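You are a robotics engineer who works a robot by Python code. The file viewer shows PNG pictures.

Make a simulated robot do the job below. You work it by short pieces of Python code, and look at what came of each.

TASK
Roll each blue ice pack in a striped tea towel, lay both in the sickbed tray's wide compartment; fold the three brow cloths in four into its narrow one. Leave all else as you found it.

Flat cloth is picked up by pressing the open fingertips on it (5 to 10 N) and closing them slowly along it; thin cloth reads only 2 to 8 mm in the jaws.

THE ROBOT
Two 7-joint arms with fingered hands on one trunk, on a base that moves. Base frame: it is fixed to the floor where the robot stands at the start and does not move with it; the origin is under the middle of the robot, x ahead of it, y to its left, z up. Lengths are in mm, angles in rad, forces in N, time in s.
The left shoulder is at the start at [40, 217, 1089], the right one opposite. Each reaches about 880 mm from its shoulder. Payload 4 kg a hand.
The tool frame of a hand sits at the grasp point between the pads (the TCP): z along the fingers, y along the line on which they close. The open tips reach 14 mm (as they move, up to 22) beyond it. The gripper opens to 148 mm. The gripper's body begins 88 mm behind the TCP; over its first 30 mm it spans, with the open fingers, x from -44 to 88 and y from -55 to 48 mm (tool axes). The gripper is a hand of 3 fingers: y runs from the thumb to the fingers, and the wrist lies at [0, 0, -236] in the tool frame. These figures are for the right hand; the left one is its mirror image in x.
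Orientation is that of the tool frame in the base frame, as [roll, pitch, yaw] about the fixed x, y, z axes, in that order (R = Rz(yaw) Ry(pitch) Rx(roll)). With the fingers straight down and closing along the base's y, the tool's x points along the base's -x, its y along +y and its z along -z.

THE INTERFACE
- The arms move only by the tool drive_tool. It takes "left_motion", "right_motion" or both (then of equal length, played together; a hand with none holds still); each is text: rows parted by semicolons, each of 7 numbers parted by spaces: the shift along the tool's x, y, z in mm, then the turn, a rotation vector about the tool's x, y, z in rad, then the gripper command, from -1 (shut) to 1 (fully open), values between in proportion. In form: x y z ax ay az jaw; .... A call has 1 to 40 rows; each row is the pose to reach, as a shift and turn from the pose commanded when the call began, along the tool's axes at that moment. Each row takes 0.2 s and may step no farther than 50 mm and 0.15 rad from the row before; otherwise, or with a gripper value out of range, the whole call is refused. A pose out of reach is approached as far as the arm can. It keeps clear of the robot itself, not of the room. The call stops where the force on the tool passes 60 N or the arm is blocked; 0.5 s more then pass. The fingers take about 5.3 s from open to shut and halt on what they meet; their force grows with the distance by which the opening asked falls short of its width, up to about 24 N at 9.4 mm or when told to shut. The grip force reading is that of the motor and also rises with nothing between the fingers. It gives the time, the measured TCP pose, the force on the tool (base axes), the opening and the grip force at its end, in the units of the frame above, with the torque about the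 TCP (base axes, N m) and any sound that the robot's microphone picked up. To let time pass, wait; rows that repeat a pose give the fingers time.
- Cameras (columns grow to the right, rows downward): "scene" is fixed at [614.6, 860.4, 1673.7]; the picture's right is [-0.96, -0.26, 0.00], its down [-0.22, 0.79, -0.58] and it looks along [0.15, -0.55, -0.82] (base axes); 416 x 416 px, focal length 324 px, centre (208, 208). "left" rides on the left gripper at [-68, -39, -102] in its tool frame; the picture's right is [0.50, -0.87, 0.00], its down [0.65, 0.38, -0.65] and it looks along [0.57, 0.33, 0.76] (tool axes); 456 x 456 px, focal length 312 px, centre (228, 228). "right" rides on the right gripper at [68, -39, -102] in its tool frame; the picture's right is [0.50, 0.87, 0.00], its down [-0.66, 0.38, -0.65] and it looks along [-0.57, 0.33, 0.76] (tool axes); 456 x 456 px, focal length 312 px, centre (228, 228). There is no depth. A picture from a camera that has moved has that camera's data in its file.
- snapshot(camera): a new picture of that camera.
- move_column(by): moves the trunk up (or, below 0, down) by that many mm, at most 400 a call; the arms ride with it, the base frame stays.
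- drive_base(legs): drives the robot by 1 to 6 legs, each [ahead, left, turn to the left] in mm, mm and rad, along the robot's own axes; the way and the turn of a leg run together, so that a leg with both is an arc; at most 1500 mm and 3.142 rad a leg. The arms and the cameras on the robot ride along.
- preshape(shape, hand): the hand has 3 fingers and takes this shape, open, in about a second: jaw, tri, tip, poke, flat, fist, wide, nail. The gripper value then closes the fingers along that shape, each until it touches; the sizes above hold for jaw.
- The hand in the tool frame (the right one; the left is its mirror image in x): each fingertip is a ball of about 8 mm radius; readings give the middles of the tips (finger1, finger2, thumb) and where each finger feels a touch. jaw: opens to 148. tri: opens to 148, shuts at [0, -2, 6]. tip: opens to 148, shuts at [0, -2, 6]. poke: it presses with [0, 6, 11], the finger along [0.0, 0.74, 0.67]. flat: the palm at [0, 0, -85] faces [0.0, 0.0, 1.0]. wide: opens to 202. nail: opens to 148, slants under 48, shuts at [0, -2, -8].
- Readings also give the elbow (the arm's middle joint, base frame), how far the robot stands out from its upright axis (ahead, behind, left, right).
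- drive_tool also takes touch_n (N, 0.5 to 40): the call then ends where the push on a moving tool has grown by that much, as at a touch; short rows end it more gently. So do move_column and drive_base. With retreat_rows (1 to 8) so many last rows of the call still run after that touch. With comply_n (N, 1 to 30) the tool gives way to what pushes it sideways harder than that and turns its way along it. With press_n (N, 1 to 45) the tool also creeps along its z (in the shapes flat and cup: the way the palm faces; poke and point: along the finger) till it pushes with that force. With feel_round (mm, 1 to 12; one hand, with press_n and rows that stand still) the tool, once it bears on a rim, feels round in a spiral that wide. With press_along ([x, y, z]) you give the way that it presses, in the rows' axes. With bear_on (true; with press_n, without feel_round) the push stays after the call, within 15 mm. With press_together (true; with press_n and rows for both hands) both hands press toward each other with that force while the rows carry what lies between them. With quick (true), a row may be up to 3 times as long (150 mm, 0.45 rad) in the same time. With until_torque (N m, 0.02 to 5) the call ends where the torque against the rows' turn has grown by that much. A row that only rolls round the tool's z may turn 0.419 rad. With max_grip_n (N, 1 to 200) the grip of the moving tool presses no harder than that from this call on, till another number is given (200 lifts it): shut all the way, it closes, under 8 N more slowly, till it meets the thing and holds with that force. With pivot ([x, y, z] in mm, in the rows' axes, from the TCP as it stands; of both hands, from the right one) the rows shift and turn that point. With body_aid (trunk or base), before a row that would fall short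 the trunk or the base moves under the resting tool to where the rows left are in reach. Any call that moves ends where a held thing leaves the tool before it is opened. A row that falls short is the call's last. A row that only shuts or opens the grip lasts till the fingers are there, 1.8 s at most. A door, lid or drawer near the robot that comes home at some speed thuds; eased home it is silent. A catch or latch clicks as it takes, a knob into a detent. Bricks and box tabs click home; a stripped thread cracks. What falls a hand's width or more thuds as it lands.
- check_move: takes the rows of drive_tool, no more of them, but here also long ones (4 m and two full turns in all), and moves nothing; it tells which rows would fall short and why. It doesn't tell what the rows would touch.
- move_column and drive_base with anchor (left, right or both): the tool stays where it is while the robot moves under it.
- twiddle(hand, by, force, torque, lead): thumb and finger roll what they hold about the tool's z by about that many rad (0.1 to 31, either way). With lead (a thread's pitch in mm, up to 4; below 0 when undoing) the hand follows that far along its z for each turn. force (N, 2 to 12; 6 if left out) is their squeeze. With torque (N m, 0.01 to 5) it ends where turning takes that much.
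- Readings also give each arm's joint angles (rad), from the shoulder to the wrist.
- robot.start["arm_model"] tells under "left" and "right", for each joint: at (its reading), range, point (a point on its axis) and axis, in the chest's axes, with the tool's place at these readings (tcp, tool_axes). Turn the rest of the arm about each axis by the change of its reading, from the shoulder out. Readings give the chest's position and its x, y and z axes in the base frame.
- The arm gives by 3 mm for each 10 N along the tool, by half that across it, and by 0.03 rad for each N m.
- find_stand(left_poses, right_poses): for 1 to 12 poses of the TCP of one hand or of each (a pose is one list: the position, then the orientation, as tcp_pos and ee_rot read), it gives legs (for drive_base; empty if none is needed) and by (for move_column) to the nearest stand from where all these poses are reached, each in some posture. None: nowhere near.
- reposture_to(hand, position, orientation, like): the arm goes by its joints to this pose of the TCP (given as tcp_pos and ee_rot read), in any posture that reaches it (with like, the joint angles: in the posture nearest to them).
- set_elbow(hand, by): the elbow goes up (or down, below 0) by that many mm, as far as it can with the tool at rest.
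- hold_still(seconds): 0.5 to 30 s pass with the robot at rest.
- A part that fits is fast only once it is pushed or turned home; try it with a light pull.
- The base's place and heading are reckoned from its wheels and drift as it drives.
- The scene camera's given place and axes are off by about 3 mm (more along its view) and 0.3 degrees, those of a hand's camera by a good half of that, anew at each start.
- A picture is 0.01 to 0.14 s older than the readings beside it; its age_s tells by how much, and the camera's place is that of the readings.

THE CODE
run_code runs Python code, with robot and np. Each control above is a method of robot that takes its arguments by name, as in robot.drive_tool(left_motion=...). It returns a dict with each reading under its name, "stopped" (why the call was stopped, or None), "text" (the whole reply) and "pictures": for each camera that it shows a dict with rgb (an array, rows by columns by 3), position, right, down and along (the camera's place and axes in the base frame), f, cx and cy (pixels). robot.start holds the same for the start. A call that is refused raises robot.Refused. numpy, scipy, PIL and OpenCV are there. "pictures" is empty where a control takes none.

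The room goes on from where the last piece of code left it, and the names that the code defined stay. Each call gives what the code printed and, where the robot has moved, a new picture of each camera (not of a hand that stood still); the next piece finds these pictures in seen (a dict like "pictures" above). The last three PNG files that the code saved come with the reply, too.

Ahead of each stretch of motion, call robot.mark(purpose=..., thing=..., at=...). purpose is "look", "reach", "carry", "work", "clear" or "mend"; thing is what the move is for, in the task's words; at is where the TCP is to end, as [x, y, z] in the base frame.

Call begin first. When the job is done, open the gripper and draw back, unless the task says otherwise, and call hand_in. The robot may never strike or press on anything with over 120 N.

Request:
begin()

```text
The code runs in /workdir/runs/start0.
clock: 0.0
left_tcp_pos: [331.2, 427.8, 978.5]
left_ee_rot: [3.141, 0.004, 3.138]
left_wrist_force: [0.0, 0.0, 0.0]
left_wrist_torque: [0.0, 0.0, 0.0]
left_width: 147.8
left_gripper_force: 0.1
left_shape: jaw
left_fingertips: [[-70.8, 41.2, 6.4], [70.7, 41.3, 6.2], [-0.1, -81.1, 6.9]]
left_joint angles: [-0.038, 2.002, 0.138, 2.112, -1.679, 1.71, -1.546]
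left_elbow: [76.0, 547.0, 1244.0]
right_tcp_pos: [382.0, 24.9, 944.3]
right_ee_rot: [-3.142, -0.003, 3.14]
right_wrist_force: [0.0, 0.0, 0.0]
right_wrist_torque: [0.0, 0.0, 0.0]
right_width: 147.8
right_gripper_force: 0.0
right_shape: jaw
right_fingertips: [[70.6, 40.6, 5.4], [-72.2, 41.0, 5.6], [-0.3, -82.2, 5.4]]
right_joint angles: [1.662, 0.173, -1.361, 1.916, -2.173, 2.176, 2.58]
right_elbow: [403.0, -250.0, 1128.0]
trunk travel left (down, up): [-259.0, 247.0]
robot x, y, heading: [-2.0, -0.4, -0.001]
stands out: [480.0, 280.0, 630.0, 310.0]
chest position: [3.9, 2.1, 1088.1]
chest axes: [[1.0, 0.0, -0.0036], [0.0, 1.0, -0.0019], [0.0036, 0.0019, 1.0]]
at 0 s; pictures: scene, right, left
```

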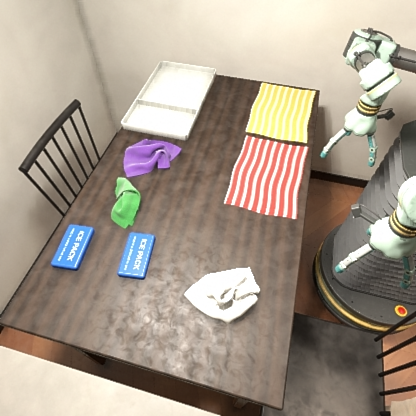

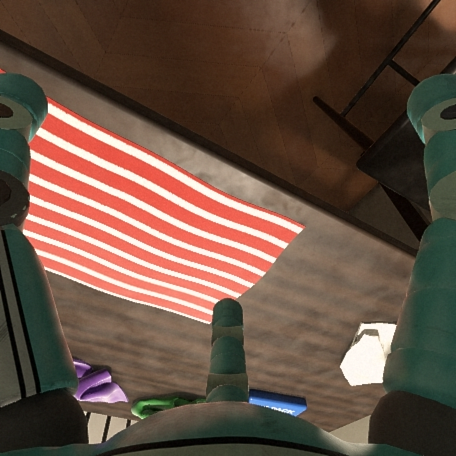

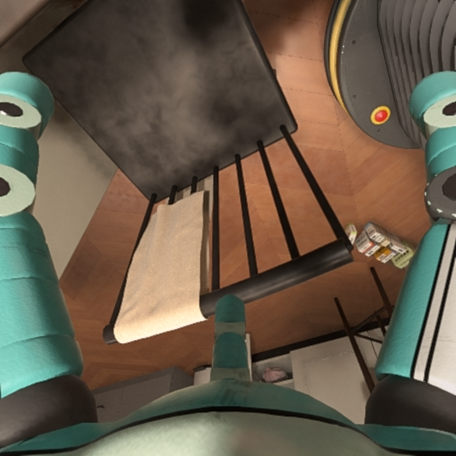

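```python
import numpy as np, cv2, json
from PIL import Image
print(robot.start.keys())
P0=robot.start['pictures']
for k,v in P0.items():
    print(k,{a:(b if a!='rgb' else b.shape) for a,b in v.items()})
def up(img,name,box=None,s=3):
    im=Image.fromarray(np.asarray(img).astype(np.uint8))
    if box: im=im.crop(box)
    im=im.resize((int(im.width*s),int(im.height*s)),Image.LANCZOS); im.save(name)
up(P0['scene']['rgb'],'s.png',s=3)
up(P0['right']['rgb'],'r.png',s=2.5)
print(robot.start['arm_model'])
print(robot.start['text'])
```

```text
dict_keys(['stopped', 'text', 'clock', 'left_tcp_pos', 'left_ee_rot', 'left_wrist_force', 'left_wrist_torque', 'left_width', 'left_gripper_force', 'left_shape', 'left_fingertips', 'left_joint angles', 'left_elbow', 'right_tcp_pos', 'right_ee_rot', 'right_wrist_force', 'right_wrist_torque', 'right_width', 'right_gripper_force', 'right_shape', 'right_fingertips', 'right_joint angles', 'right_elbow', 'trunk travel left (down, up)', 'robot x, y, heading', 'stands out', 'chest position', 'chest axes', 'pictures', 'arm_model'])
scene {'position': array([ 614.6,  860.4, 1673.7]), 'right': array([-0.9644, -0.2645,  0.    ]), 'down': array([-0.2164,  0.7888, -0.5753]), 'along': array([ 0.1522, -0.5548, -0.818 ]), 'f': 323.8, 'cx': 208.0, 'cy': 208.0, 'age_s': 0.042, 'rgb': (416, 416, 3)}
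right {'position': array([ 313.9,  -14.5, 1045.9]), 'right': array([-4.981e-01,  8.671e-01, -1.000e-04]), 'down': array([0.6581, 0.3781, 0.6511]), 'along': array([ 0.5646,  0.3241, -0.759 ]), 'f': 311.6, 'cx': 228.0, 'cy': 228.0, 'age_s': 0.029, 'rgb': (456, 456, 3)}
left {'position': array([ 398.7,  388.6, 1081. ]), 'right': array([-5.026e-01, -8.646e-01,  7.000e-04]), 'down': array([-0.6557,  0.3817,  0.6514]), 'along': array([-0.5634,  0.327 , -0.7587]), 'f': 311.6, 'cx': 228.0, 'cy': 228.0, 'age_s': 0.02, 'rgb': (456, 456, 3)}
{'left': {'at': [-0.0391, 2.00172, 0.13823, 2.1115, -1.67918, 1.71077, -1.54601], 'range': [[-1.15192, 2.96706], [-0.40143, 2.56563], [-2.56563, 2.56563], [0.03491, 2.51327], [-2.86234, 2.86234], [-2.86234, 2.86234], [-3.00197, 3.00197]], 'point': [[36.1, 144.3, 1.2], [36.1, 214.5, 1.4], [37.7, 313.9, 47.3], [71.4, 544.3, 157.2], [162.3, 520.8, 157.0], [321.8, 423.2, 130.8], [322.4, 423.4, 75.8]], 'axis': [[0.0, -1.0, -0.0019], [0.9994, 0.0001, -0.0355], [-0.0148, -0.9078, -0.4192], [0.1057, 0.4155, -0.9034], [-0.8448, 0.5168, 0.1389], [0.0191, 0.8639, 0.5033], [-0.0099, -0.0034, 0.9999]], 'slides': [False, False, False, False, False, False, False], 'tcp': [324.2, 424.0, -104.9], 'tool_axes': [[-0.9999, 0.0031, -0.0099], [0.0031, 1.0, 0.0034], [0.0099, 0.0034, -0.9999]]}, 'right': {'at': [1.66086, 0.17261, -1.36205, 1.91707, -2.17259, 2.1766, 2.5789], 'range': [[-1.15192, 2.96706], [-0.40143, 2.56563], [-2.56563, 2.56563], [0.03491, 2.51327], [-2.86234, 2.86234], [-2.86234, 2.86234], [-3.00197, 3.00197]], 'point': [[36.1, -148.5, 0.7], [36.1, -218.7, 0.5], [143.6, -237.5, 10.6], [398.8, -252.5, 40.8], [410.8, -161.8, 61.6], [374.2, 20.4, 95.5], [374.5, 20.6, 40.5]], 'axis': [[0.0, -1.0, -0.0019], [0.0934, 0.0019, -0.9956], [0.9808, -0.1719, 0.0917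], [-0.1268, -0.206, 0.9703], [-0.1937, 0.9645, 0.1795], [-0.7291, 0.4655, -0.5017], [0.0043, 0.0036, -1.0]], 'slides': [False, False, False, False, False, False, False], 'tcp': [375.3, 21.2, -140.2], 'tool_axes': [[-1.0, 0.0024, -0.0043], [0.0024, 1.0, 0.0036], [0.0043, 0.0036, -1.0]]}}
clock: 0.0
left_tcp_pos: [331.2, 427.8, 978.5]
left_ee_rot: [3.141, 0.004, 3.138]
left_wrist_force: [0.0, 0.0, 0.0]
left_wrist_torque: [0.0, 0.0, 0.0]
left_width: 147.8
left_gripper_force: 0.1
left_shape: jaw
left_fingertips: [[-70.8, 41.2, 6.4], [70.7, 41.3, 6.2], [-0.1, -81.1, 6.9]]
left_joint angles: [-0.038, 2.002, 0.138, 2.112, -1.679, 1.71, -1.546]
left_elbow: [76.0, 547.0, 1244.0]
right_tcp_pos: [382.0, 24.9, 944.3]
right_ee_rot: [-3.142, -0.003, 3.14]
right_wrist_force: [0.0, 0.0, 0.0]
right_wrist_torque: [0.0, 0.0, 0.0]
right_width: 147.8
right_gripper_force: 0.0
right_shape: jaw
right_fingertips: [[70.6, 40.6, 5.4], [-72.2, 41.0, 5.6], [-0.3, -82.2, 5.4]]
right_joint angles: [1.662, 0.173, -1.361, 1.916, -2.173, 2.176, 2.58]
right_elbow: [403.0, -250.0, 1128.0]
trunk travel left (down, up): [-259.0, 247.0]
robot x, y, heading: [-2.0, -0.4, -0.001]
stands out: [480.0, 280.0, 630.0, 310.0]
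chest position: [3.9, 2.1, 1088.1]
chest axes: [[1.0, 0.0, -0.0036], [0.0, 1.0, -0.0019], [0.0036, 0.0019, 1.0]]
at 0 s; pictures: s.png, r.png
```

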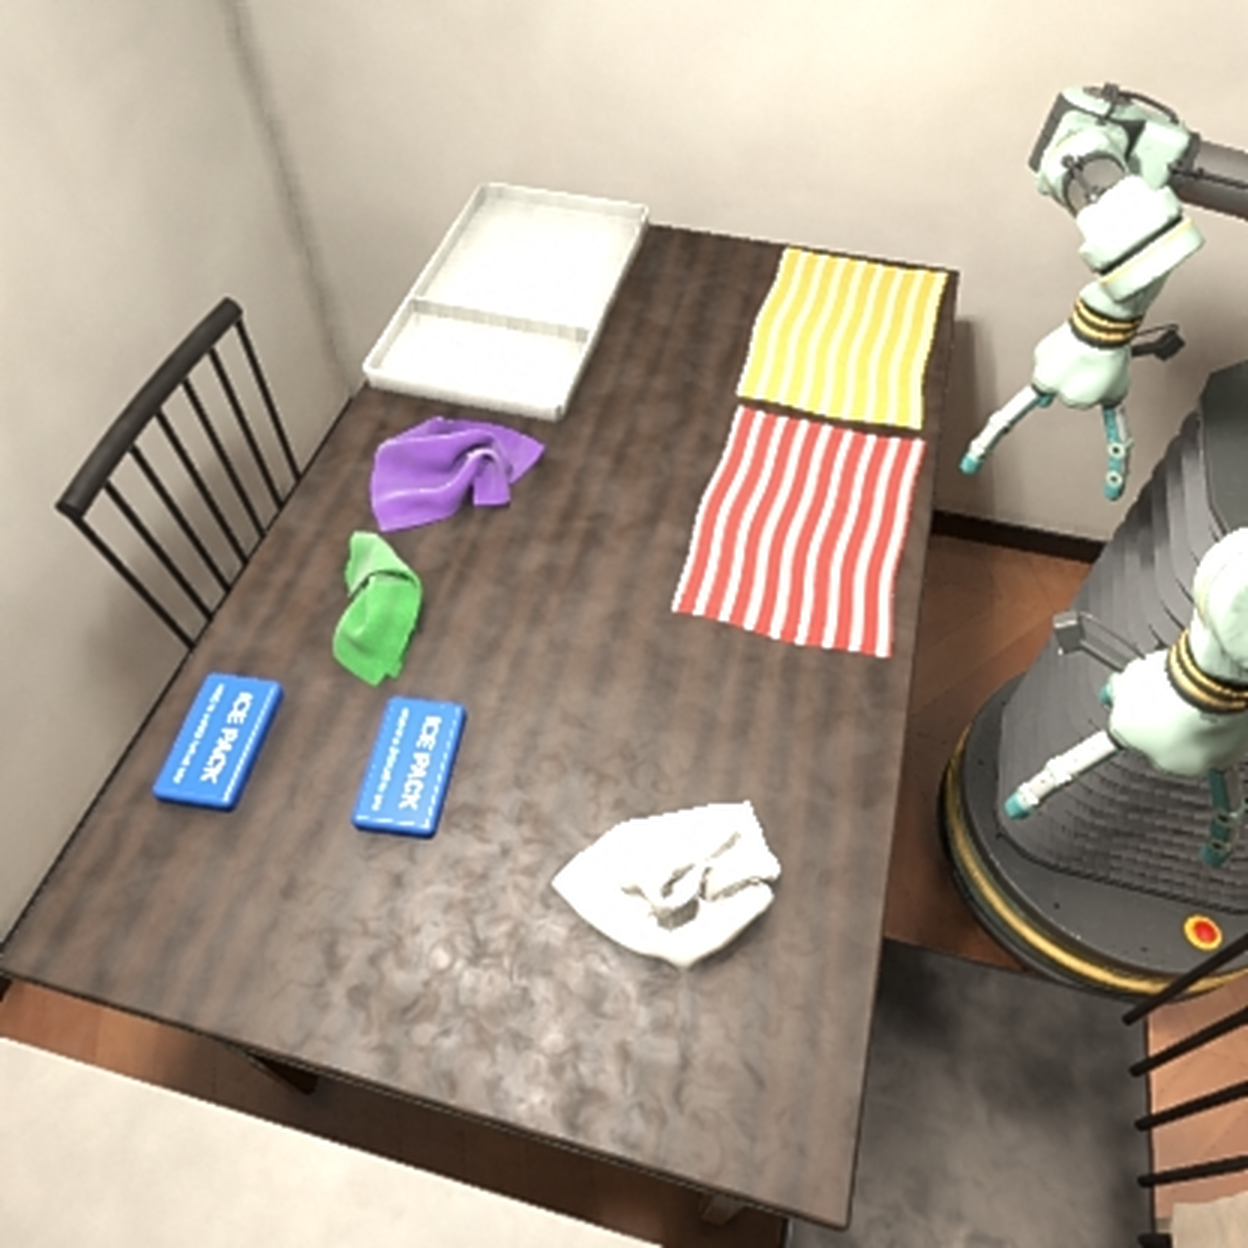

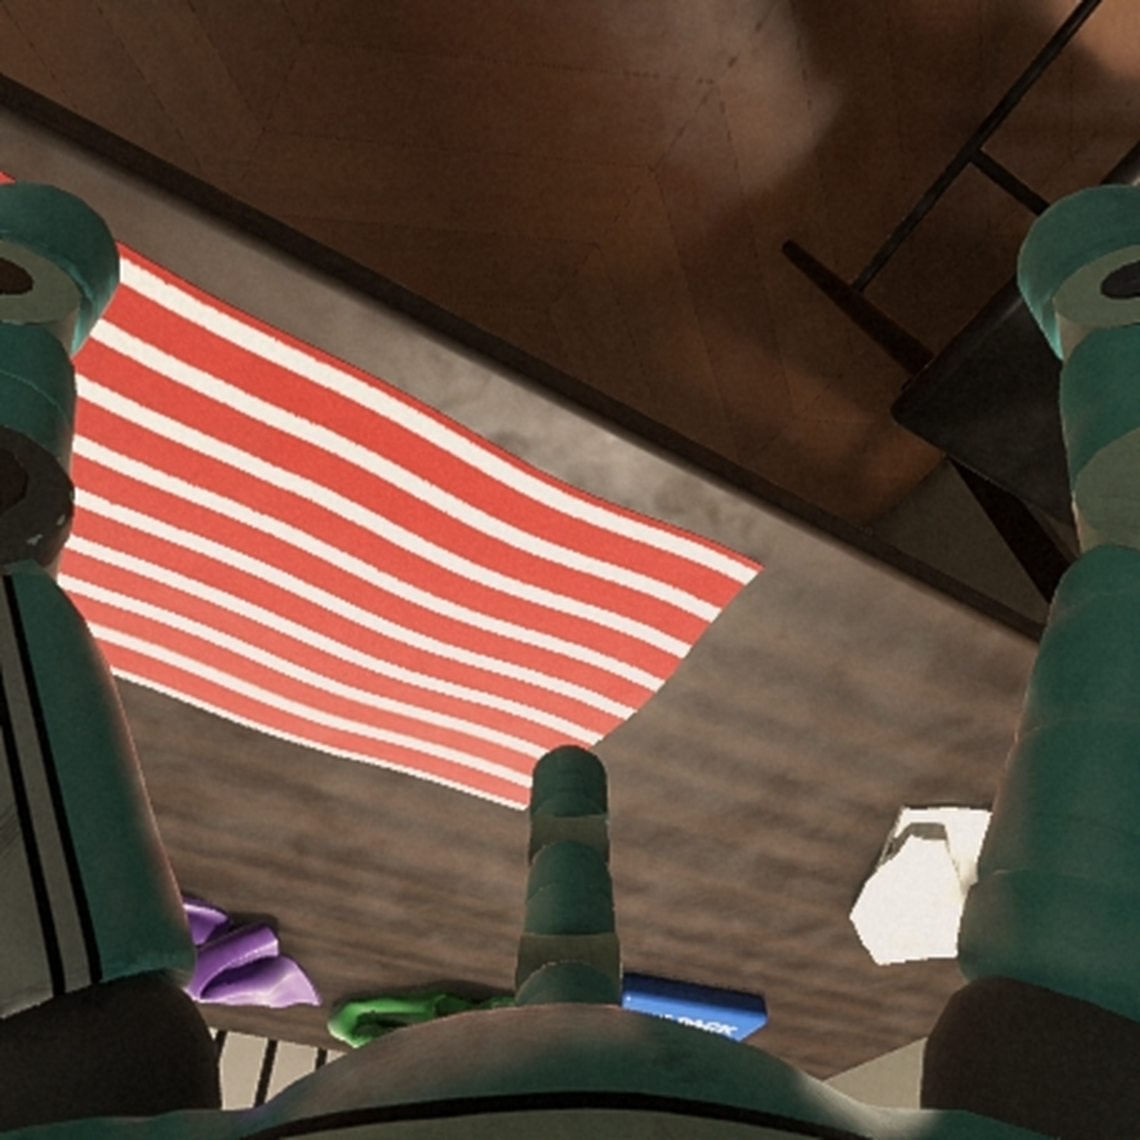

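```python
def ray(c,u,v):
    d=np.array(c['along'])+np.array(c['right'])*(u-c['cx'])/c['f']+np.array(c['down'])*(v-c['cy'])/c['f']
    return np.array(c['position'],float),d/np.linalg.norm(d)
def tri(*obs):
    A=np.zeros((3,3));b=np.zeros(3);rs=[]
    for c,u,v in obs:
        o,d=ray(c,u,v);M=np.eye(3)-np.outer(d,d);A+=M;b+=M@o;rs.append((o,M))
    p=np.linalg.solve(A,b)
    return p.round(1),[round(float(np.linalg.norm(M@(p-o))),1) for o,M in rs]
def onz(c,u,v,z):
    o,d=ray(c,u,v);return (o+d*(z-o[2])/d[2])
def proj(c,p):
    q=np.asarray(p,float)-np.array(c['position']);w=q@np.array(c['along'])
    return c['cx']+c['f']*(q@np.array(c['right']))/w, c['cy']+c['f']*(q@np.array(c['down']))/w
S=P0['scene'];Rr=P0['right']
print(tri((S,889/3,655/3),(Rr,763/2.5,568/2.5)))
print(tri((S,672/3,609/3),(Rr,525/2.5,808/2.5)))
print(tri((S,750/3,802/3),(Rr,903/2.5,808/2.5)))
print(tri((S,382/3,530/3),(Rr,320/2.5,1003/2.5)))
```

```text
(array([484.8, 195.2, 749.5]), [0.4, 0.4])
(array([738.8, 194.5, 745.7]), [0.7, 0.7])
(array([603.9, 414.4, 749.7]), [2.2, 2.2])
(array([1115.7,  175.1,  752.3]), [1.9, 1.9])
at 0 s; pictures: none, as the robot has not moved
```

```python
ZT=747.
def topview(c,name,xr=(400,1400),yr=(-650,800),z=None,s=0.8,grid=100,ret=False):
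    # picture: up=+x, left=+y
    z=ZT if z is None else z
    W=int((yr[1]-yr[0])*s);H=int((xr[1]-xr[0])*s)
    jj,ii=np.meshgrid(np.arange(W),np.arange(H))
    X=xr[1]-(ii+.5)/s;Y=yr[1]-(jj+.5)/s
    q=np.stack([X,Y,np.full_like(X,z)],-1)-np.array(c['position'])
    w=q@np.array(c['along']);w=np.where(w>1,w,np.nan)
    u=c['cx']+c['f']*(q@np.array(c['right']))/w-.5;v=c['cy']+c['f']*(q@np.array(c['down']))/w-.5
    im=cv2.remap(np.asarray(c['rgb']).astype(np.uint8),np.nan_to_num(u,nan=-9).astype(np.float32),np.nan_to_num(v,nan=-9).astype(np.float32),cv2.INTER_CUBIC)
    im=np.ascontiguousarray(im)
    if grid:
        ov=im.copy()
        for x in range(int(np.ceil(xr[0]/grid)*grid),int(xr[1])+1,grid):
            i=int((xr[1]-x)*s);cv2.line(ov,(0,i),(W,i),(0,255,255),1);cv2.putText(im,str(x),(2,i-2),0,0.45,(255,255,0),1);cv2.putText(ov,str(x),(2,i-2),0,0.45,(255,255,0),1)
        for y in range(int(np.ceil(yr[0]/grid)*grid),int(yr[1])+1,grid):
            j=int((yr[1]-y)*s);cv2.line(ov,(j,0),(j,H),(0,255,255),1);cv2.putText(im,str(y),(j+2,12),0,0.45,(255,255,0),1);cv2.putText(ov,str(y),(j+2,12),0,0.45,(255,255,0),1)
        im=cv2.addWeighted(im,.7,ov,.3,0)
    if name: Image.fromarray(im).save(name)
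    if ret: return im
# average some scene pictures for less grain
def avgsnap(cam,n=6):
    ps=[robot.snapshot(camera=cam)['pictures'][cam] for _ in range(n)]
    c=dict(ps[-1]);c['rgb']=np.mean([p['rgb'].astype(float) for p in ps],0).round().astype(np.uint8);return c
S=avgsnap('scene')
topview(S,'top.png',s=0.95)
up(S['rgb'],'a.png',box=(100,50,230,240),s=6)
up(S['rgb'],'b.png',box=(170,250,280,335),s=8)
```

```text
at 0 s; pictures: top.png, a.png, b.png
```

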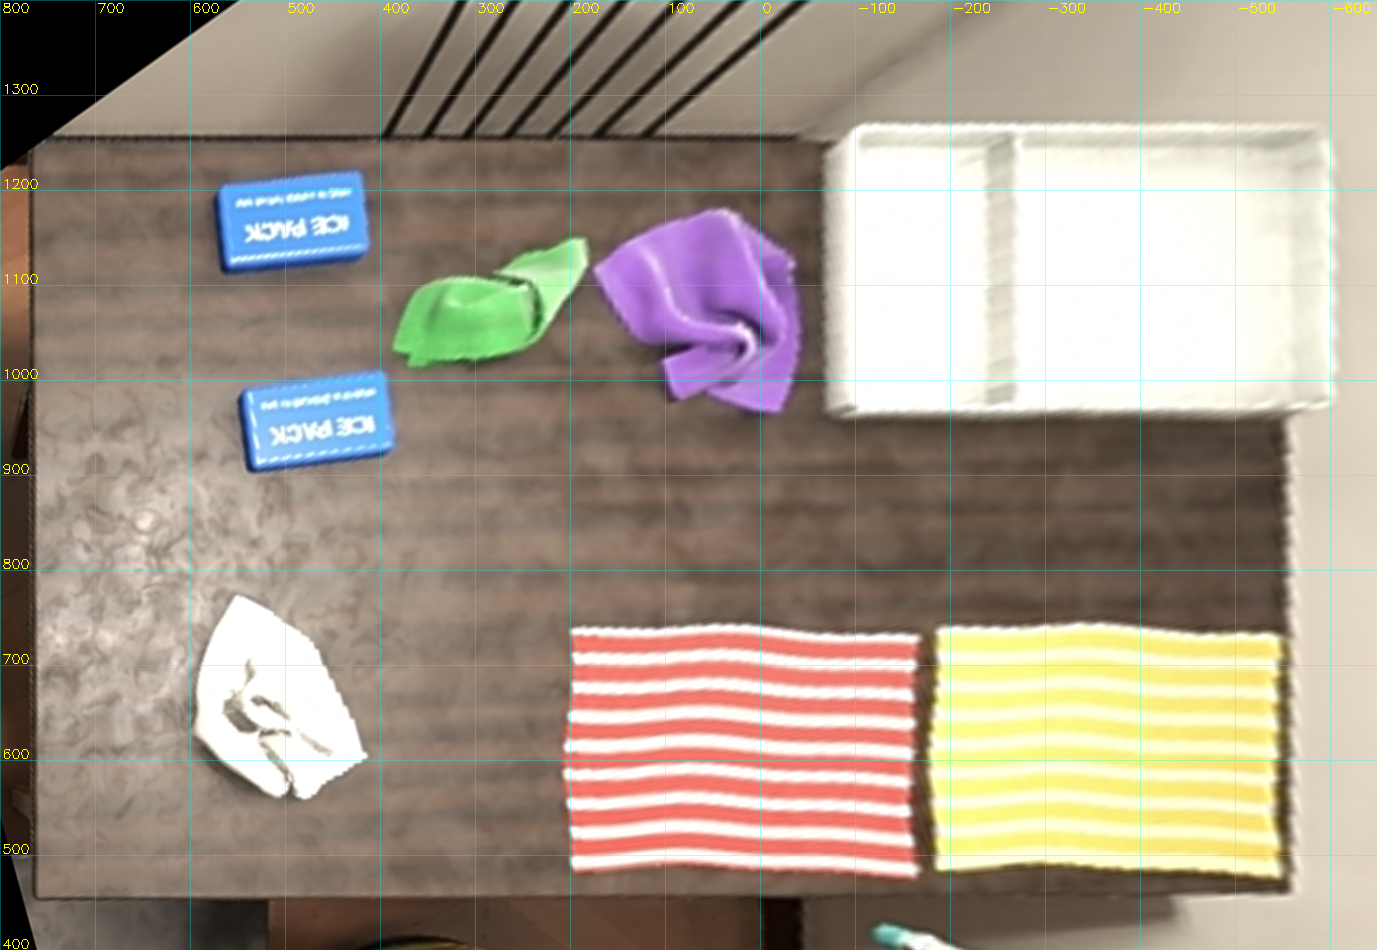

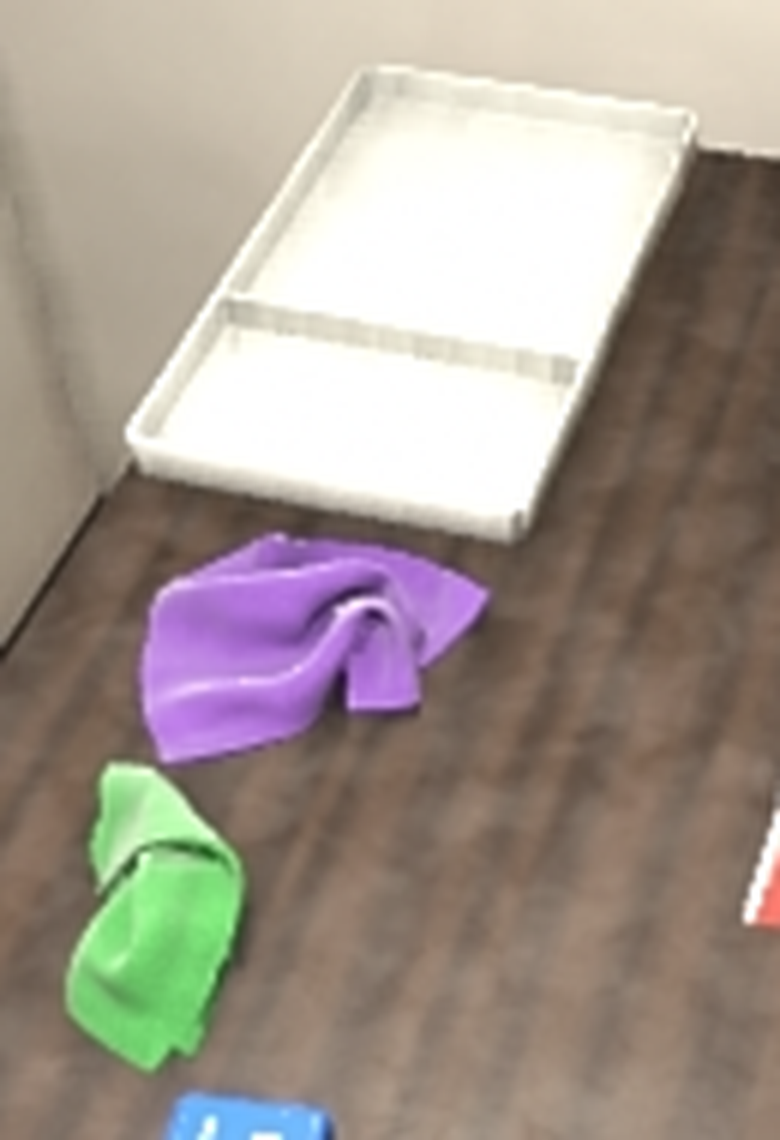

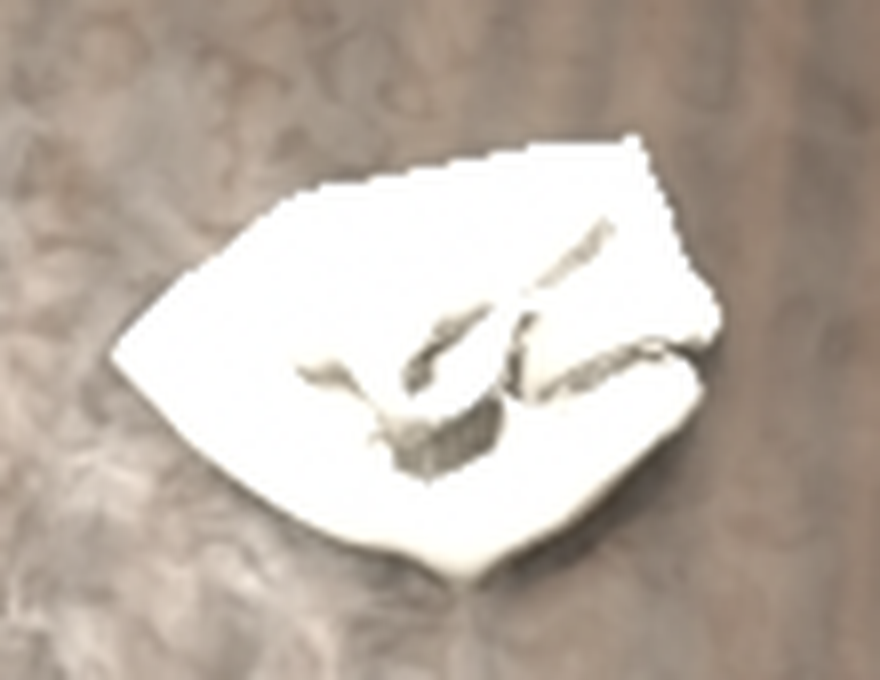

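```python
L0=P0['left']
print('wall base', onz(S,935/3,535/3,0).round(), onz(S,1100/3,562/3,0).round())
for z in (430,450,470):
    print(z,'seat',onz(S,885/3,940/3,z).round(),onz(S,1140/3,1003/3,z).round(),' left cam',[onz(L0,u,v,z).round() for u,v in [(297,132),(150,198),(23,60),(238,0)]])
print('chair back top', tri((S,1128/3,1020/3),(L0,283,128)))
print('beige',[onz(S,u/3,v/3,z).round() for z in (750,900) for u,v in [(0,1040),(660,1245)]])
print('table corners',[onz(S,u/3,v/3,ZT).round() for u,v in [(850,1228),(0,975),(958,272)]])
print('leg',[onz(S,u/3,v/3,z).round() for z in (0,400) for u,v in [(310,1090),(715,1222)]])
print('base ring',[onz(S,u/3,v/3,z).round() for z in (150,250) for u,v in [(942,810),(985,920),(1100,990),(975,710)]])
print('estop',tri((S,1202/3,932/3),(L0,380,115)))
up(L0['rgb'],'l.png',s=2.5)
up(S['rgb'],'a.png',box=(300,0,416,416),s=3)
from scipy.spatial.transform import Rotation as Rot
dn=[np.pi,0,np.pi]
for p in ([1168,492,770],[957,467,770],[1100,-400,790],[1100,-160,790],[1080,60,760]):
    for h in('left','right'):
        r=robot.find_stand(**{h+'_poses':[p+dn]});print(p,h,r['text'])
```

```text
wall base [ 316. -696.   -0.] [ -42. -714.    0.]
430 seat [395. 403. 430.] [ 84. 398. 430.]  left cam [array([ 78., 401., 430.]), array([102., 790., 430.]), array([470., 793., 430.]), array([346., 399., 430.])]
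450 seat [399. 411. 450.] [ 93. 405. 450.]  left cam [array([ 88., 400., 450.]), array([111., 778., 450.]), array([467., 781., 450.]), array([348., 399., 450.])]
470 seat [402. 418. 470.] [101. 413. 470.]  left cam [array([ 98., 400., 470.]), array([120., 765., 470.]), array([465., 768., 470.]), array([349., 398., 470.])]
chair back top (array([100.8, 423.4, 431.2]), [1.2, 1.2])
beige [array([1204.,  820.,  750.]), array([598., 813., 750.]), array([1108.,  826.,  900.]), array([600., 821., 900.])]
table corners [array([452., 761., 747.]), array([1241.,  770.,  747.]), array([ 461., -556.,  747.])]
leg [array([1166.,  721.,    0.]), array([513., 726.,   0.]), array([1034.,  755.,  400.]), array([537., 758., 400.])]
base ring [array([278.,  55., 150.]), array([197., 227., 150.]), array([ 23., 290., 150.]), array([ 237., -158.,  150.]), array([300., 108., 250.]), array([225., 269., 250.]), array([ 62., 328., 250.]), array([262., -91., 250.])]
estop (array([-103.2,  183.6,  207.7]), [0.6, 0.6])
[1168, 492, 770] left legs: None
by: None
[1168, 492, 770] right legs: None
by: None
[957, 467, 770] left legs: None
by: None
[957, 467, 770] right legs: None
by: None
[1100, -400, 790] left legs: None
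by: None
[1100, -400, 790] right legs: None
by: None
[1100, -160, 790] left legs: None
by: None
[1100, -160, 790] right legs: None
by: None
[1080, 60, 760] left legs: None
by: None
[1080, 60, 760] right legs: None
by: None
at 0 s; pictures: scene, l.png, a.png
```

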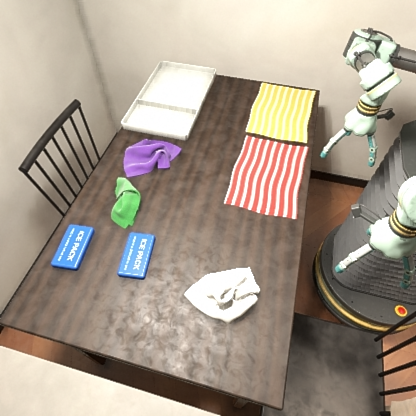

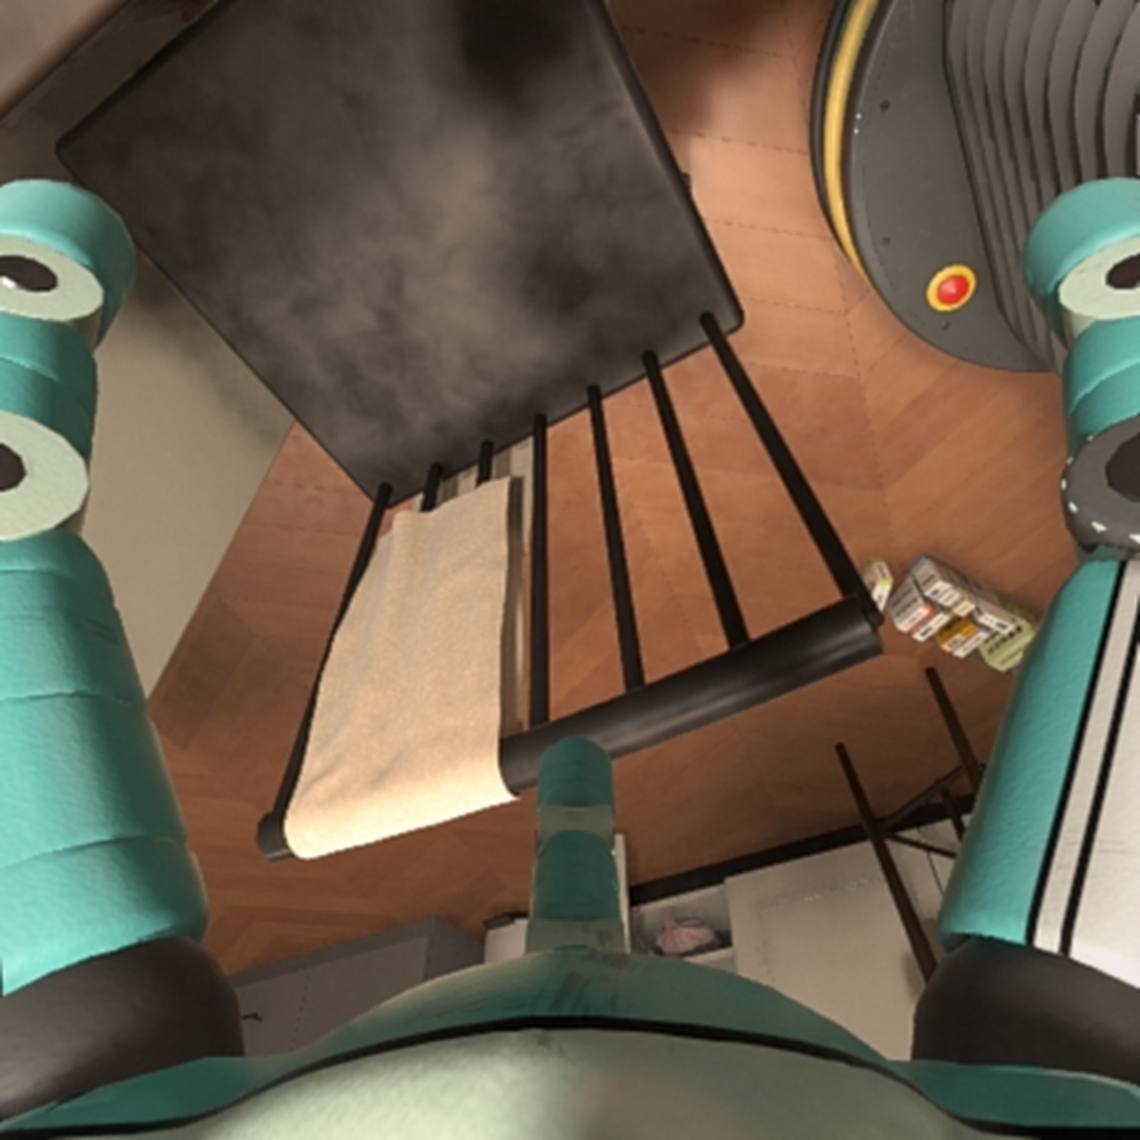

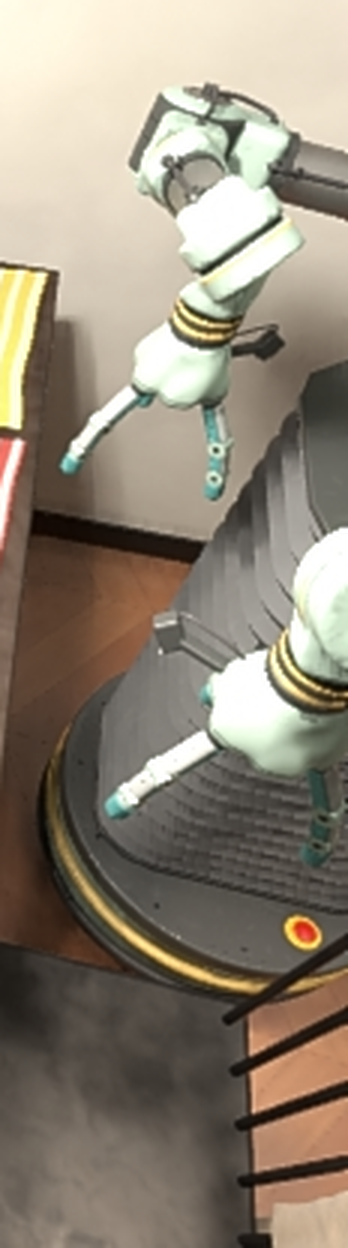

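```python
def RPY(R): return Rot.from_matrix(R).as_euler('xyz')
def Rm(rpy): return Rot.from_euler('xyz',rpy).as_matrix()
RD=Rm([np.pi,0,np.pi])
def Rz(a): return Rot.from_euler('z',a).as_matrix()
def ori(yaw=0,tilt=0,tdir=0):
    # yaw (deg) about the vertical, then lean so that the fingers point tilt deg toward heading tdir
    ax=np.array([np.sin(np.radians(tdir)),-np.cos(np.radians(tdir)),0])
    return Rot.from_rotvec(ax*np.radians(tilt)).as_matrix()@Rz(np.radians(yaw))@RD
print(ori(0,30,0).round(2))
for x in (650,750,800,850,900,950,1000):
    r=robot.find_stand(right_poses=[[x,-200,770]+dn]);print(x,r['text'].replace('\n',' '))
for p,td in (([1168,492,770],20),([957,467,770],20),([1100,-400,790],0),([1100,-160,790],0)):
  for t in (30,45,60):
    for h in('left','right'):
        r=robot.find_stand(**{h+'_poses':[p+list(RPY(ori(td,t,td)))]});print(p,t,h,r['text'].replace('\n',' '))
```

```text
[[-0.87  0.    0.5 ]
 [ 0.    1.    0.  ]
 [-0.5   0.   -0.87]]
650 legs: [[150.0, 0.0, 0.0]] by: 0.0
750 legs: [[225.0, 0.0, 0.0]] by: 0.0
800 legs: [[150.0, 0.0, 0.0], [0.0, 0.0, 0.524]] by: 0.0
850 legs: [[225.0, 0.0, 0.0], [0.0, 0.0, 0.524]] by: -200.0
900 legs: [[225.0, 0.0, 0.0], [0.0, 0.0, 1.047]] by: -200.0
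950 legs: [[225.0, -75.0, 0.0], [0.0, 0.0, 1.047]] by: -200.0
1000 legs: [[225.0, -75.0, 0.0], [0.0, 0.0, 1.047]] by: -200.0
[1168, 492, 770] 30 left legs: None by: None
[1168, 492, 770] 30 right legs: None by: None
[1168, 492, 770] 45 left legs: None by: None
[1168, 492, 770] 45 right legs: None by: None
[1168, 492, 770] 60 left legs: [[225.0, 75.0, 0.0], [0.0, 0.0, -1.047]] by: -200.0
[1168, 492, 770] 60 right legs: None by: None
[957, 467, 770] 30 left legs: [[225.0, 75.0, 0.0], [0.0, 0.0, -0.524]] by: -200.0
[957, 467, 770] 30 right legs: [[225.0, 75.0, 0.0], [0.0, 0.0, 1.571]] by: -100.0
[957, 467, 770] 45 left legs: [[225.0, 75.0, 0.0], [0.0, 0.0, -0.262]] by: -200.0
[957, 467, 770] 45 right legs: [[225.0, 75.0, 0.0], [0.0, 0.0, 1.571]] by: 0.0
[957, 467, 770] 60 left legs: [[225.0, 75.0, 0.0]] by: -200.0
[957, 467, 770] 60 right legs: [[225.0, 75.0, 0.0], [0.0, 0.0, 1.047]] by: -200.0
[1100, -400, 790] 30 left legs: [[225.0, -300.0, 0.0], [0.0, 0.0, -1.571]] by: -100.0
[1100, -400, 790] 30 right legs: [[225.0, -300.0, 0.0], [0.0, 0.0, 1.047]] by: -200.0
[1100, -400, 790] 45 left legs: [[225.0, -375.0, 0.0], [0.0, 0.0, -1.047]] by: -200.0
[1100, -400, 790] 45 right legs: [[225.0, -225.0, 0.0], [0.0, 0.0, 1.047]] by: -200.0
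[1100, -400, 790] 60 left legs: [[225.0, -300.0, 0.0], [0.0, 0.0, -1.047]] by: -200.0
[1100, -400, 790] 60 right legs: [[225.0, -225.0, 0.0], [0.0, 0.0, 0.524]] by: -200.0
[1100, -160, 790] 30 left legs: [[225.0, -75.0, 0.0], [0.0, 0.0, -1.571]] by: -100.0
[1100, -160, 790] 30 right legs: [[225.0, -75.0, 0.0], [0.0, 0.0, 1.047]] by: -200.0
[1100, -160, 790] 45 left legs: [[225.0, -150.0, 0.0], [0.0, 0.0, -1.047]] by: -200.0
[1100, -160, 790] 45 right legs: [[225.0, 0.0, 0.0], [0.0, 0.0, 1.047]] by: -200.0
[1100, -160, 790] 60 left legs: [[225.0, -75.0, 0.0], [0.0, 0.0, -1.047]] by: -200.0
[1100, -160, 790] 60 right legs: [[225.0, 0.0, 0.0], [0.0, 0.0, 0.524]] by: -200.0
at 0 s; pictures: scene
```

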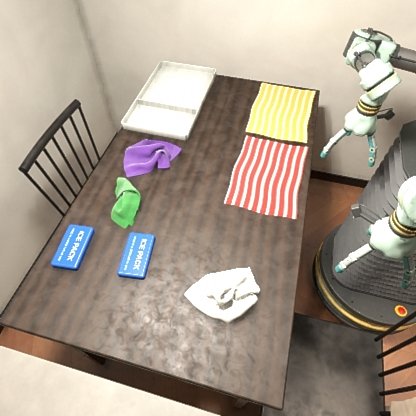

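```python
from scipy.spatial.transform import Slerp
from scipy.optimize import least_squares
AM=robot.start['arm_model']
ST=dict(robot.start)
def upd(r):
    for k,v in r.items():
        if k not in('pictures','text'): ST[k]=v
    return r
def pose(h): return np.array(ST[h+'_tcp_pos'],float),Rm(ST[h+'_ee_rot'])
def chest(): return np.array(ST['chest position'],float),np.array(ST['chest axes'],float).T
def fk(h,q):
    m=AM[h];R=np.eye(3);t=np.zeros(3);pts=[]
    for i in range(7):
        a=np.array(m['axis'][i]);a=a/np.linalg.norm(a);p=np.array(m['point'][i])
        pts.append(R@p+t)
        Ri=Rot.from_rotvec(a*(q[i]-m['at'][i])).as_matrix()
        t=t+R@(p-Ri@p);R=R@Ri
    return R@np.array(m['tcp'])+t,R@np.array(m['tool_axes']).T,np.array(pts)
def ik(h,p,R,q0,ch=None,wq=1.0):
    cp,cR=ch if ch else chest()
    pl=cR.T@(np.array(p)-cp);Rl=cR.T@R;rg=np.array(AM[h]['range'])
    q0=np.clip(np.array(q0,float),rg[:,0]+.031,rg[:,1]-.031)
    def f(q):
        a,b,_=fk(h,q);return np.r_[a-pl,300*Rot.from_matrix(b@Rl.T).as_rotvec(),wq*(q-q0)]
    s=least_squares(f,q0,bounds=(rg[:,0]+.03,rg[:,1]-.03),max_nfev=60)
    a,b,pts=fk(h,s.x)
    return s.x,float(np.linalg.norm(s.fun[:6])),(cR@pts.T).T+cp
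def mkchest(x,y,deg,z=1088): return np.array([x,y,z])+Rz(np.radians(deg))@np.array([5.,2,0]),Rz(np.radians(deg))
def g(mm): return float(np.clip(mm/74-1,-1,1))
JAW={'left':1.0,'right':1.0}
def sample(ways,v=40,w=0.125,smooth=3,minrows=1):
    # ways: {hand:[(p,R,jaw),...]} equal lengths; returns per hand rows of (p,R,jaw)
    hs=list(ways);n=len(ways[hs[0]]);W={}
    for h in hs:
        p,R=pose(h);j=JAW[h];L=[(p,R,j)]
        for a in ways[h]:
            a=list(a)+[None]*(3-len(a))
            p=p if a[0] is None else np.array(a[0],float);R=R if a[1] is None else a[1];j=j if a[2] is None else a[2]
            L.append((p,R,j))
        W[h]=L
    vs=np.broadcast_to(v,(n,));d=[]
    for i in range(n):
        d.append(max([max(np.linalg.norm(W[h][i+1][0]-W[h][i][0])/vs[i],Rot.from_matrix(W[h][i+1][1]@W[h][i][1].T).magnitude()/w) for h in hs]+[0.05]))
    T=np.r_[0,np.cumsum(d)];N=max(int(np.ceil(T[-1])),minrows);T*=N/T[-1]
    K=10;tt=np.arange(N*K+1)/K;tt[-1]=T[-1];out={}
    for h in hs:
        Pp=np.array([a[0] for a in W[h]]);X=np.stack([np.interp(tt,T,Pp[:,k]) for k in range(3)],1)
        Q=Slerp(T,Rot.from_matrix([a[1] for a in W[h]]))(np.clip(tt,0,T[-1])).as_quat()
        for i in range(1,len(Q)):
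            if Q[i]@Q[i-1]<0:Q[i]*=-1
        A=np.c_[X,Q];m=(smooth-1)*K
        if m>0:
            A=np.r_[np.repeat(A[:1],m,0),A,np.repeat(A[-1:],m,0)]
            A=np.stack([np.convolve(A[:,k],np.ones(m+1)/(m+1),'valid') for k in range(7)],1)
        A=A[K::K];rows=[]
        for i,a in enumerate(A):
            t=min(max(i+1-(smooth-1)/2,1e-6),T[-1]-1e-9);s=int(np.searchsorted(T,t))
            rows.append((a[:3],Rot.from_quat(a[3:]).as_matrix(),W[h][min(max(s,1),n)][2]))
        out[h]=rows
    return out
def totext(h,rows,base=None):
    p0,R0=base if base else pose(h)
    return '; '.join(' '.join('%.4f'%x for x in np.r_[R0.T@(p-p0),Rot.from_matrix(R0.T@R).as_rotvec(),j]) for p,R,j in rows)
def brief(r,hs=('left','right')):
    print('t',r.get('clock'),'stopped:',r['stopped'])
    for h in hs:
        print(' ',h,ST[h+'_tcp_pos'],np.round(ST[h+'_ee_rot'],3).tolist(),'F',ST[h+'_wrist_force'],'w',ST[h+'_width'],'gf',ST[h+'_gripper_force'],'elb',ST[h+'_elbow'])
    known=('clock','left_','right_','trunk travel','robot x','stands out','chest')
    for l in r['text'].split('\n'):
        if not l.startswith(known) or 'touch' in l: print('   >',l)
PIC={}
def go(left=None,right=None,v=40,w=0.125,smooth=3,minrows=1,check=False,quiet=False,**kw):
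    ways={h:x for h,x in(('left',left),('right',right)) if x}
    out=sample(ways,v,w,smooth,minrows);N=len(next(iter(out.values())))
    if check:
        st=max(1,int(np.ceil(N/40)))
        r=robot.check_move(**{h+'_motion':totext(h,out[h][::-1][::st][::-1]) for h in out});print(N,'rows:',r['text']);return r
    nc=int(np.ceil(N/40));sz=int(np.ceil(N/nc))
    for i in range(0,N,sz):
        r=upd(robot.drive_tool(**{h+'_motion':totext(h,out[h][i:i+sz]) for h in out},**kw))
        for h in out: JAW[h]=out[h][i:i+sz][-1][2]
        PIC.update(r['pictures'])
        if r['stopped']: break
    if not quiet: brief(r,list(out))
    return r
def sim(h,rows,q0=None,ch=None,step=1):
    q=np.array(ST[h+'_joint angles']) if q0 is None else q0
    for p,R,*_ in rows[::-1][::step][::-1]:
        q,e,pts=ik(h,p,R,q,ch);print(np.round(p).tolist(),'err %.1f'%e,q.round(2).tolist(),'elbow',pts[3].round().tolist())
    return q
def mark(purpose,thing,at): robot.mark(purpose=purpose,thing=thing,at=[float(round(x,1)) for x in at])
def crop(c,name,box,s):
    im=Image.fromarray(np.asarray(c['rgb']).astype(np.uint8)).crop(box);im=np.array(im.resize((int(im.width*s),int(im.height*s)),Image.BICUBIC))
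    stp=10 if s>=5 else 20 if s>=2.5 else 50
    for u in range((box[0]//stp+1)*stp,box[2],stp):
        j=int((u-box[0])*s);cv2.line(im,(j,0),(j,8),(255,255,0),1);cv2.putText(im,str(u),(j-12,20),0,0.4,(255,255,0),1)
    for v in range((box[1]//stp+1)*stp,box[3],stp):
        i=int((v-box[1])*s);cv2.line(im,(0,i),(8,i),(255,255,0),1);cv2.putText(im,str(v),(10,i+4),0,0.4,(255,255,0),1)
    Image.fromarray(im).save(name)
crop(S,'a.png',(40,215,170,290),9)
crop(Rr,'b.png',(230,370,330,430),9)
topview(S,'c.png',xr=(880,1250),yr=(370,620),z=767,s=3,grid=50)
```

```text
at 0 s; pictures: a.png, b.png, c.png
```

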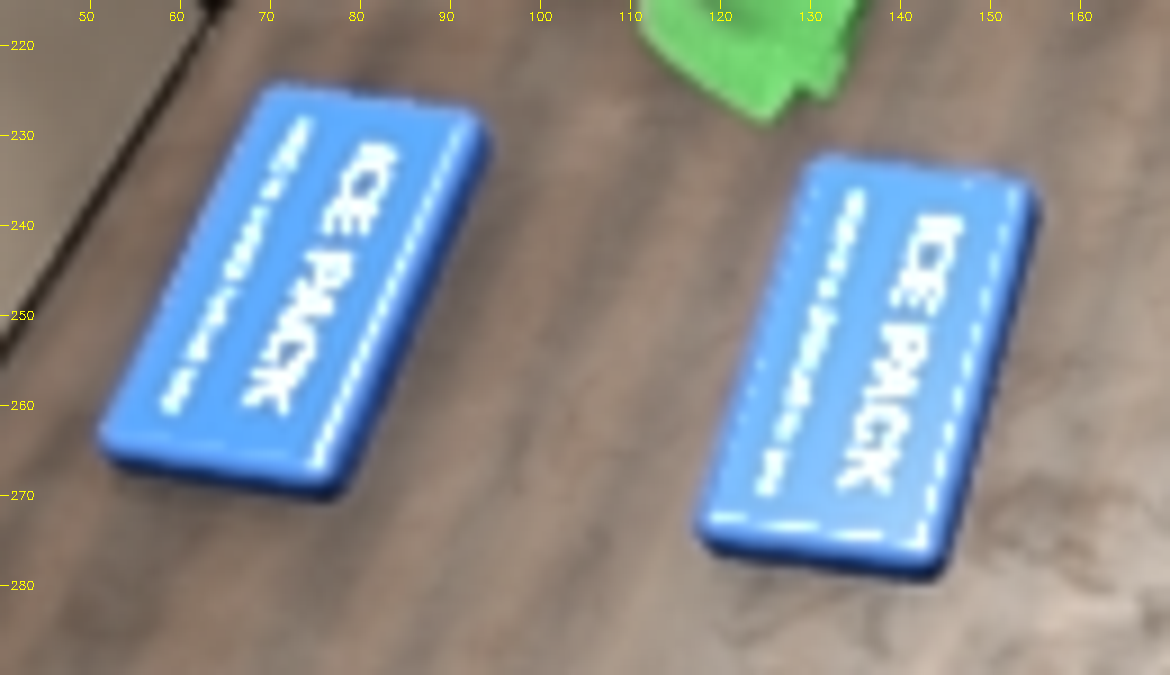

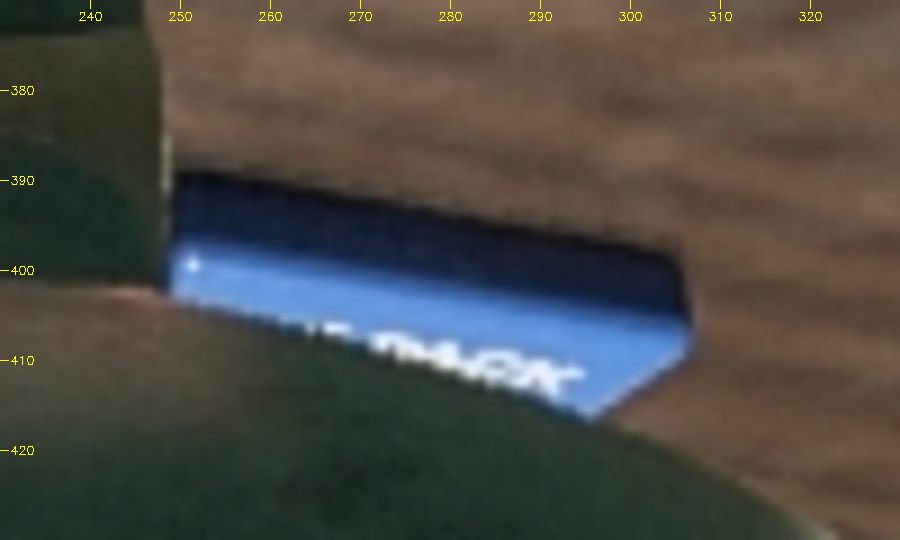

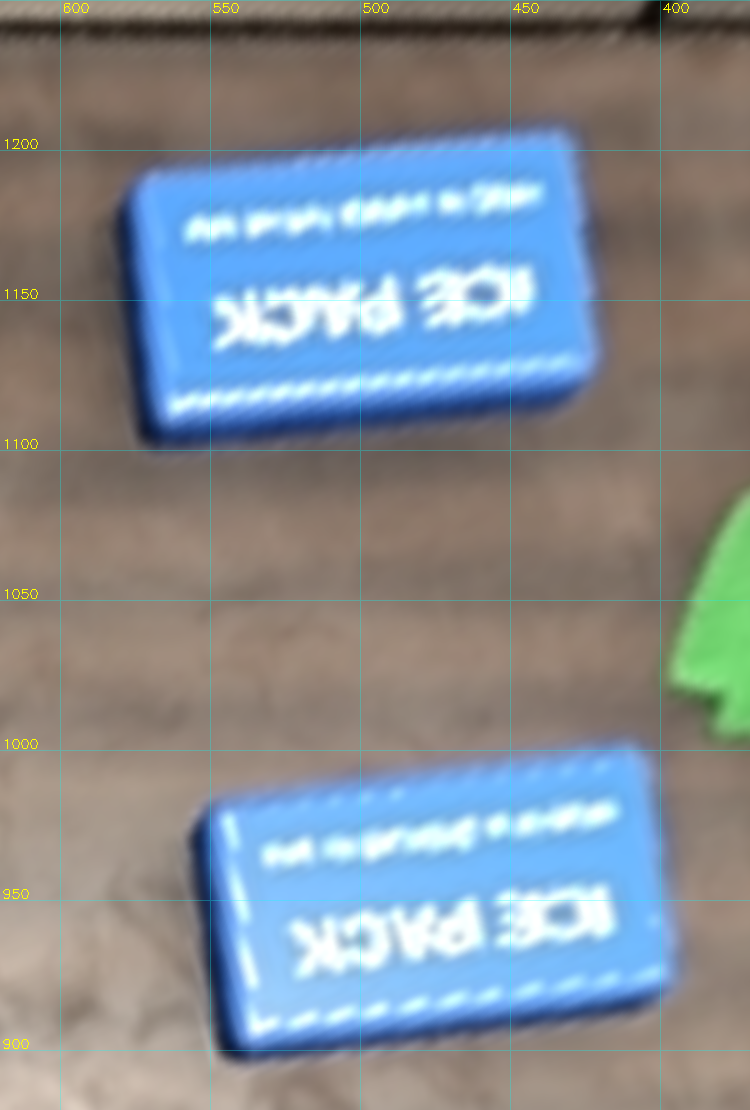

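```python
mark('reach','blue ice pack',[950,473,900])
r=upd(robot.drive_base(legs=[[227,75,0],[0,0,-0.873]]));PIC.update(r['pictures'])
print(r['text'])
S1=avgsnap('scene',3);up(S1['rgb'],'a.png',s=2.5)
```

```text
clock: 7.6
left_tcp_pos: [663.3, 397.4, 978.5]
left_ee_rot: [-3.14, 0.002, 2.861]
left_wrist_force: [0.2, 0.1, 0.6]
left_wrist_torque: [-0.01, 0.03, -0.02]
left_width: 147.8
left_gripper_force: 0.1
left_shape: jaw
left_fingertips: [[-70.8, 41.2, 6.4], [70.7, 41.3, 6.2], [-0.1, -81.1, 6.9]]
left_joint angles: [-0.044, 2.002, 0.14, 2.108, -1.677, 1.71, -1.548]
left_elbow: [451.0, 581.0, 1244.0]
right_tcp_pos: [601.7, -4.4, 944.3]
right_ee_rot: [-3.14, -0.003, 2.862]
right_wrist_force: [-0.5, -0.3, -0.6]
right_wrist_torque: [0.07, -0.1, 0.01]
right_width: 147.8
right_gripper_force: 0.1
right_shape: jaw
right_fingertips: [[70.6, 40.6, 5.4], [-72.2, 41.0, 5.6], [-0.3, -82.2, 5.4]]
right_joint angles: [1.662, 0.173, -1.363, 1.915, -2.171, 2.176, 2.576]
right_elbow: [547.0, -275.0, 1128.0]
the trunk leant on something, up to 9 N
trunk travel left (down, up): [-259.0, 247.0]
robot x, y, heading: [226.6, 77.0, -0.276]
stands out: [480.0, 280.0, 630.0, 310.0]
chest position: [231.3, 77.5, 1088.1]
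chest axes: [[0.9619, -0.2735, -0.0028], [0.2735, 0.9619, -0.0018], [0.0032, 0.0009, 1.0]]
stops so far: 1
stopped in leg 2: the robot was blocked (the scanner: something stands in the base's way); the commanded pose is now the measured one
at 8 s; pictures: scene, right, left, a.png
```

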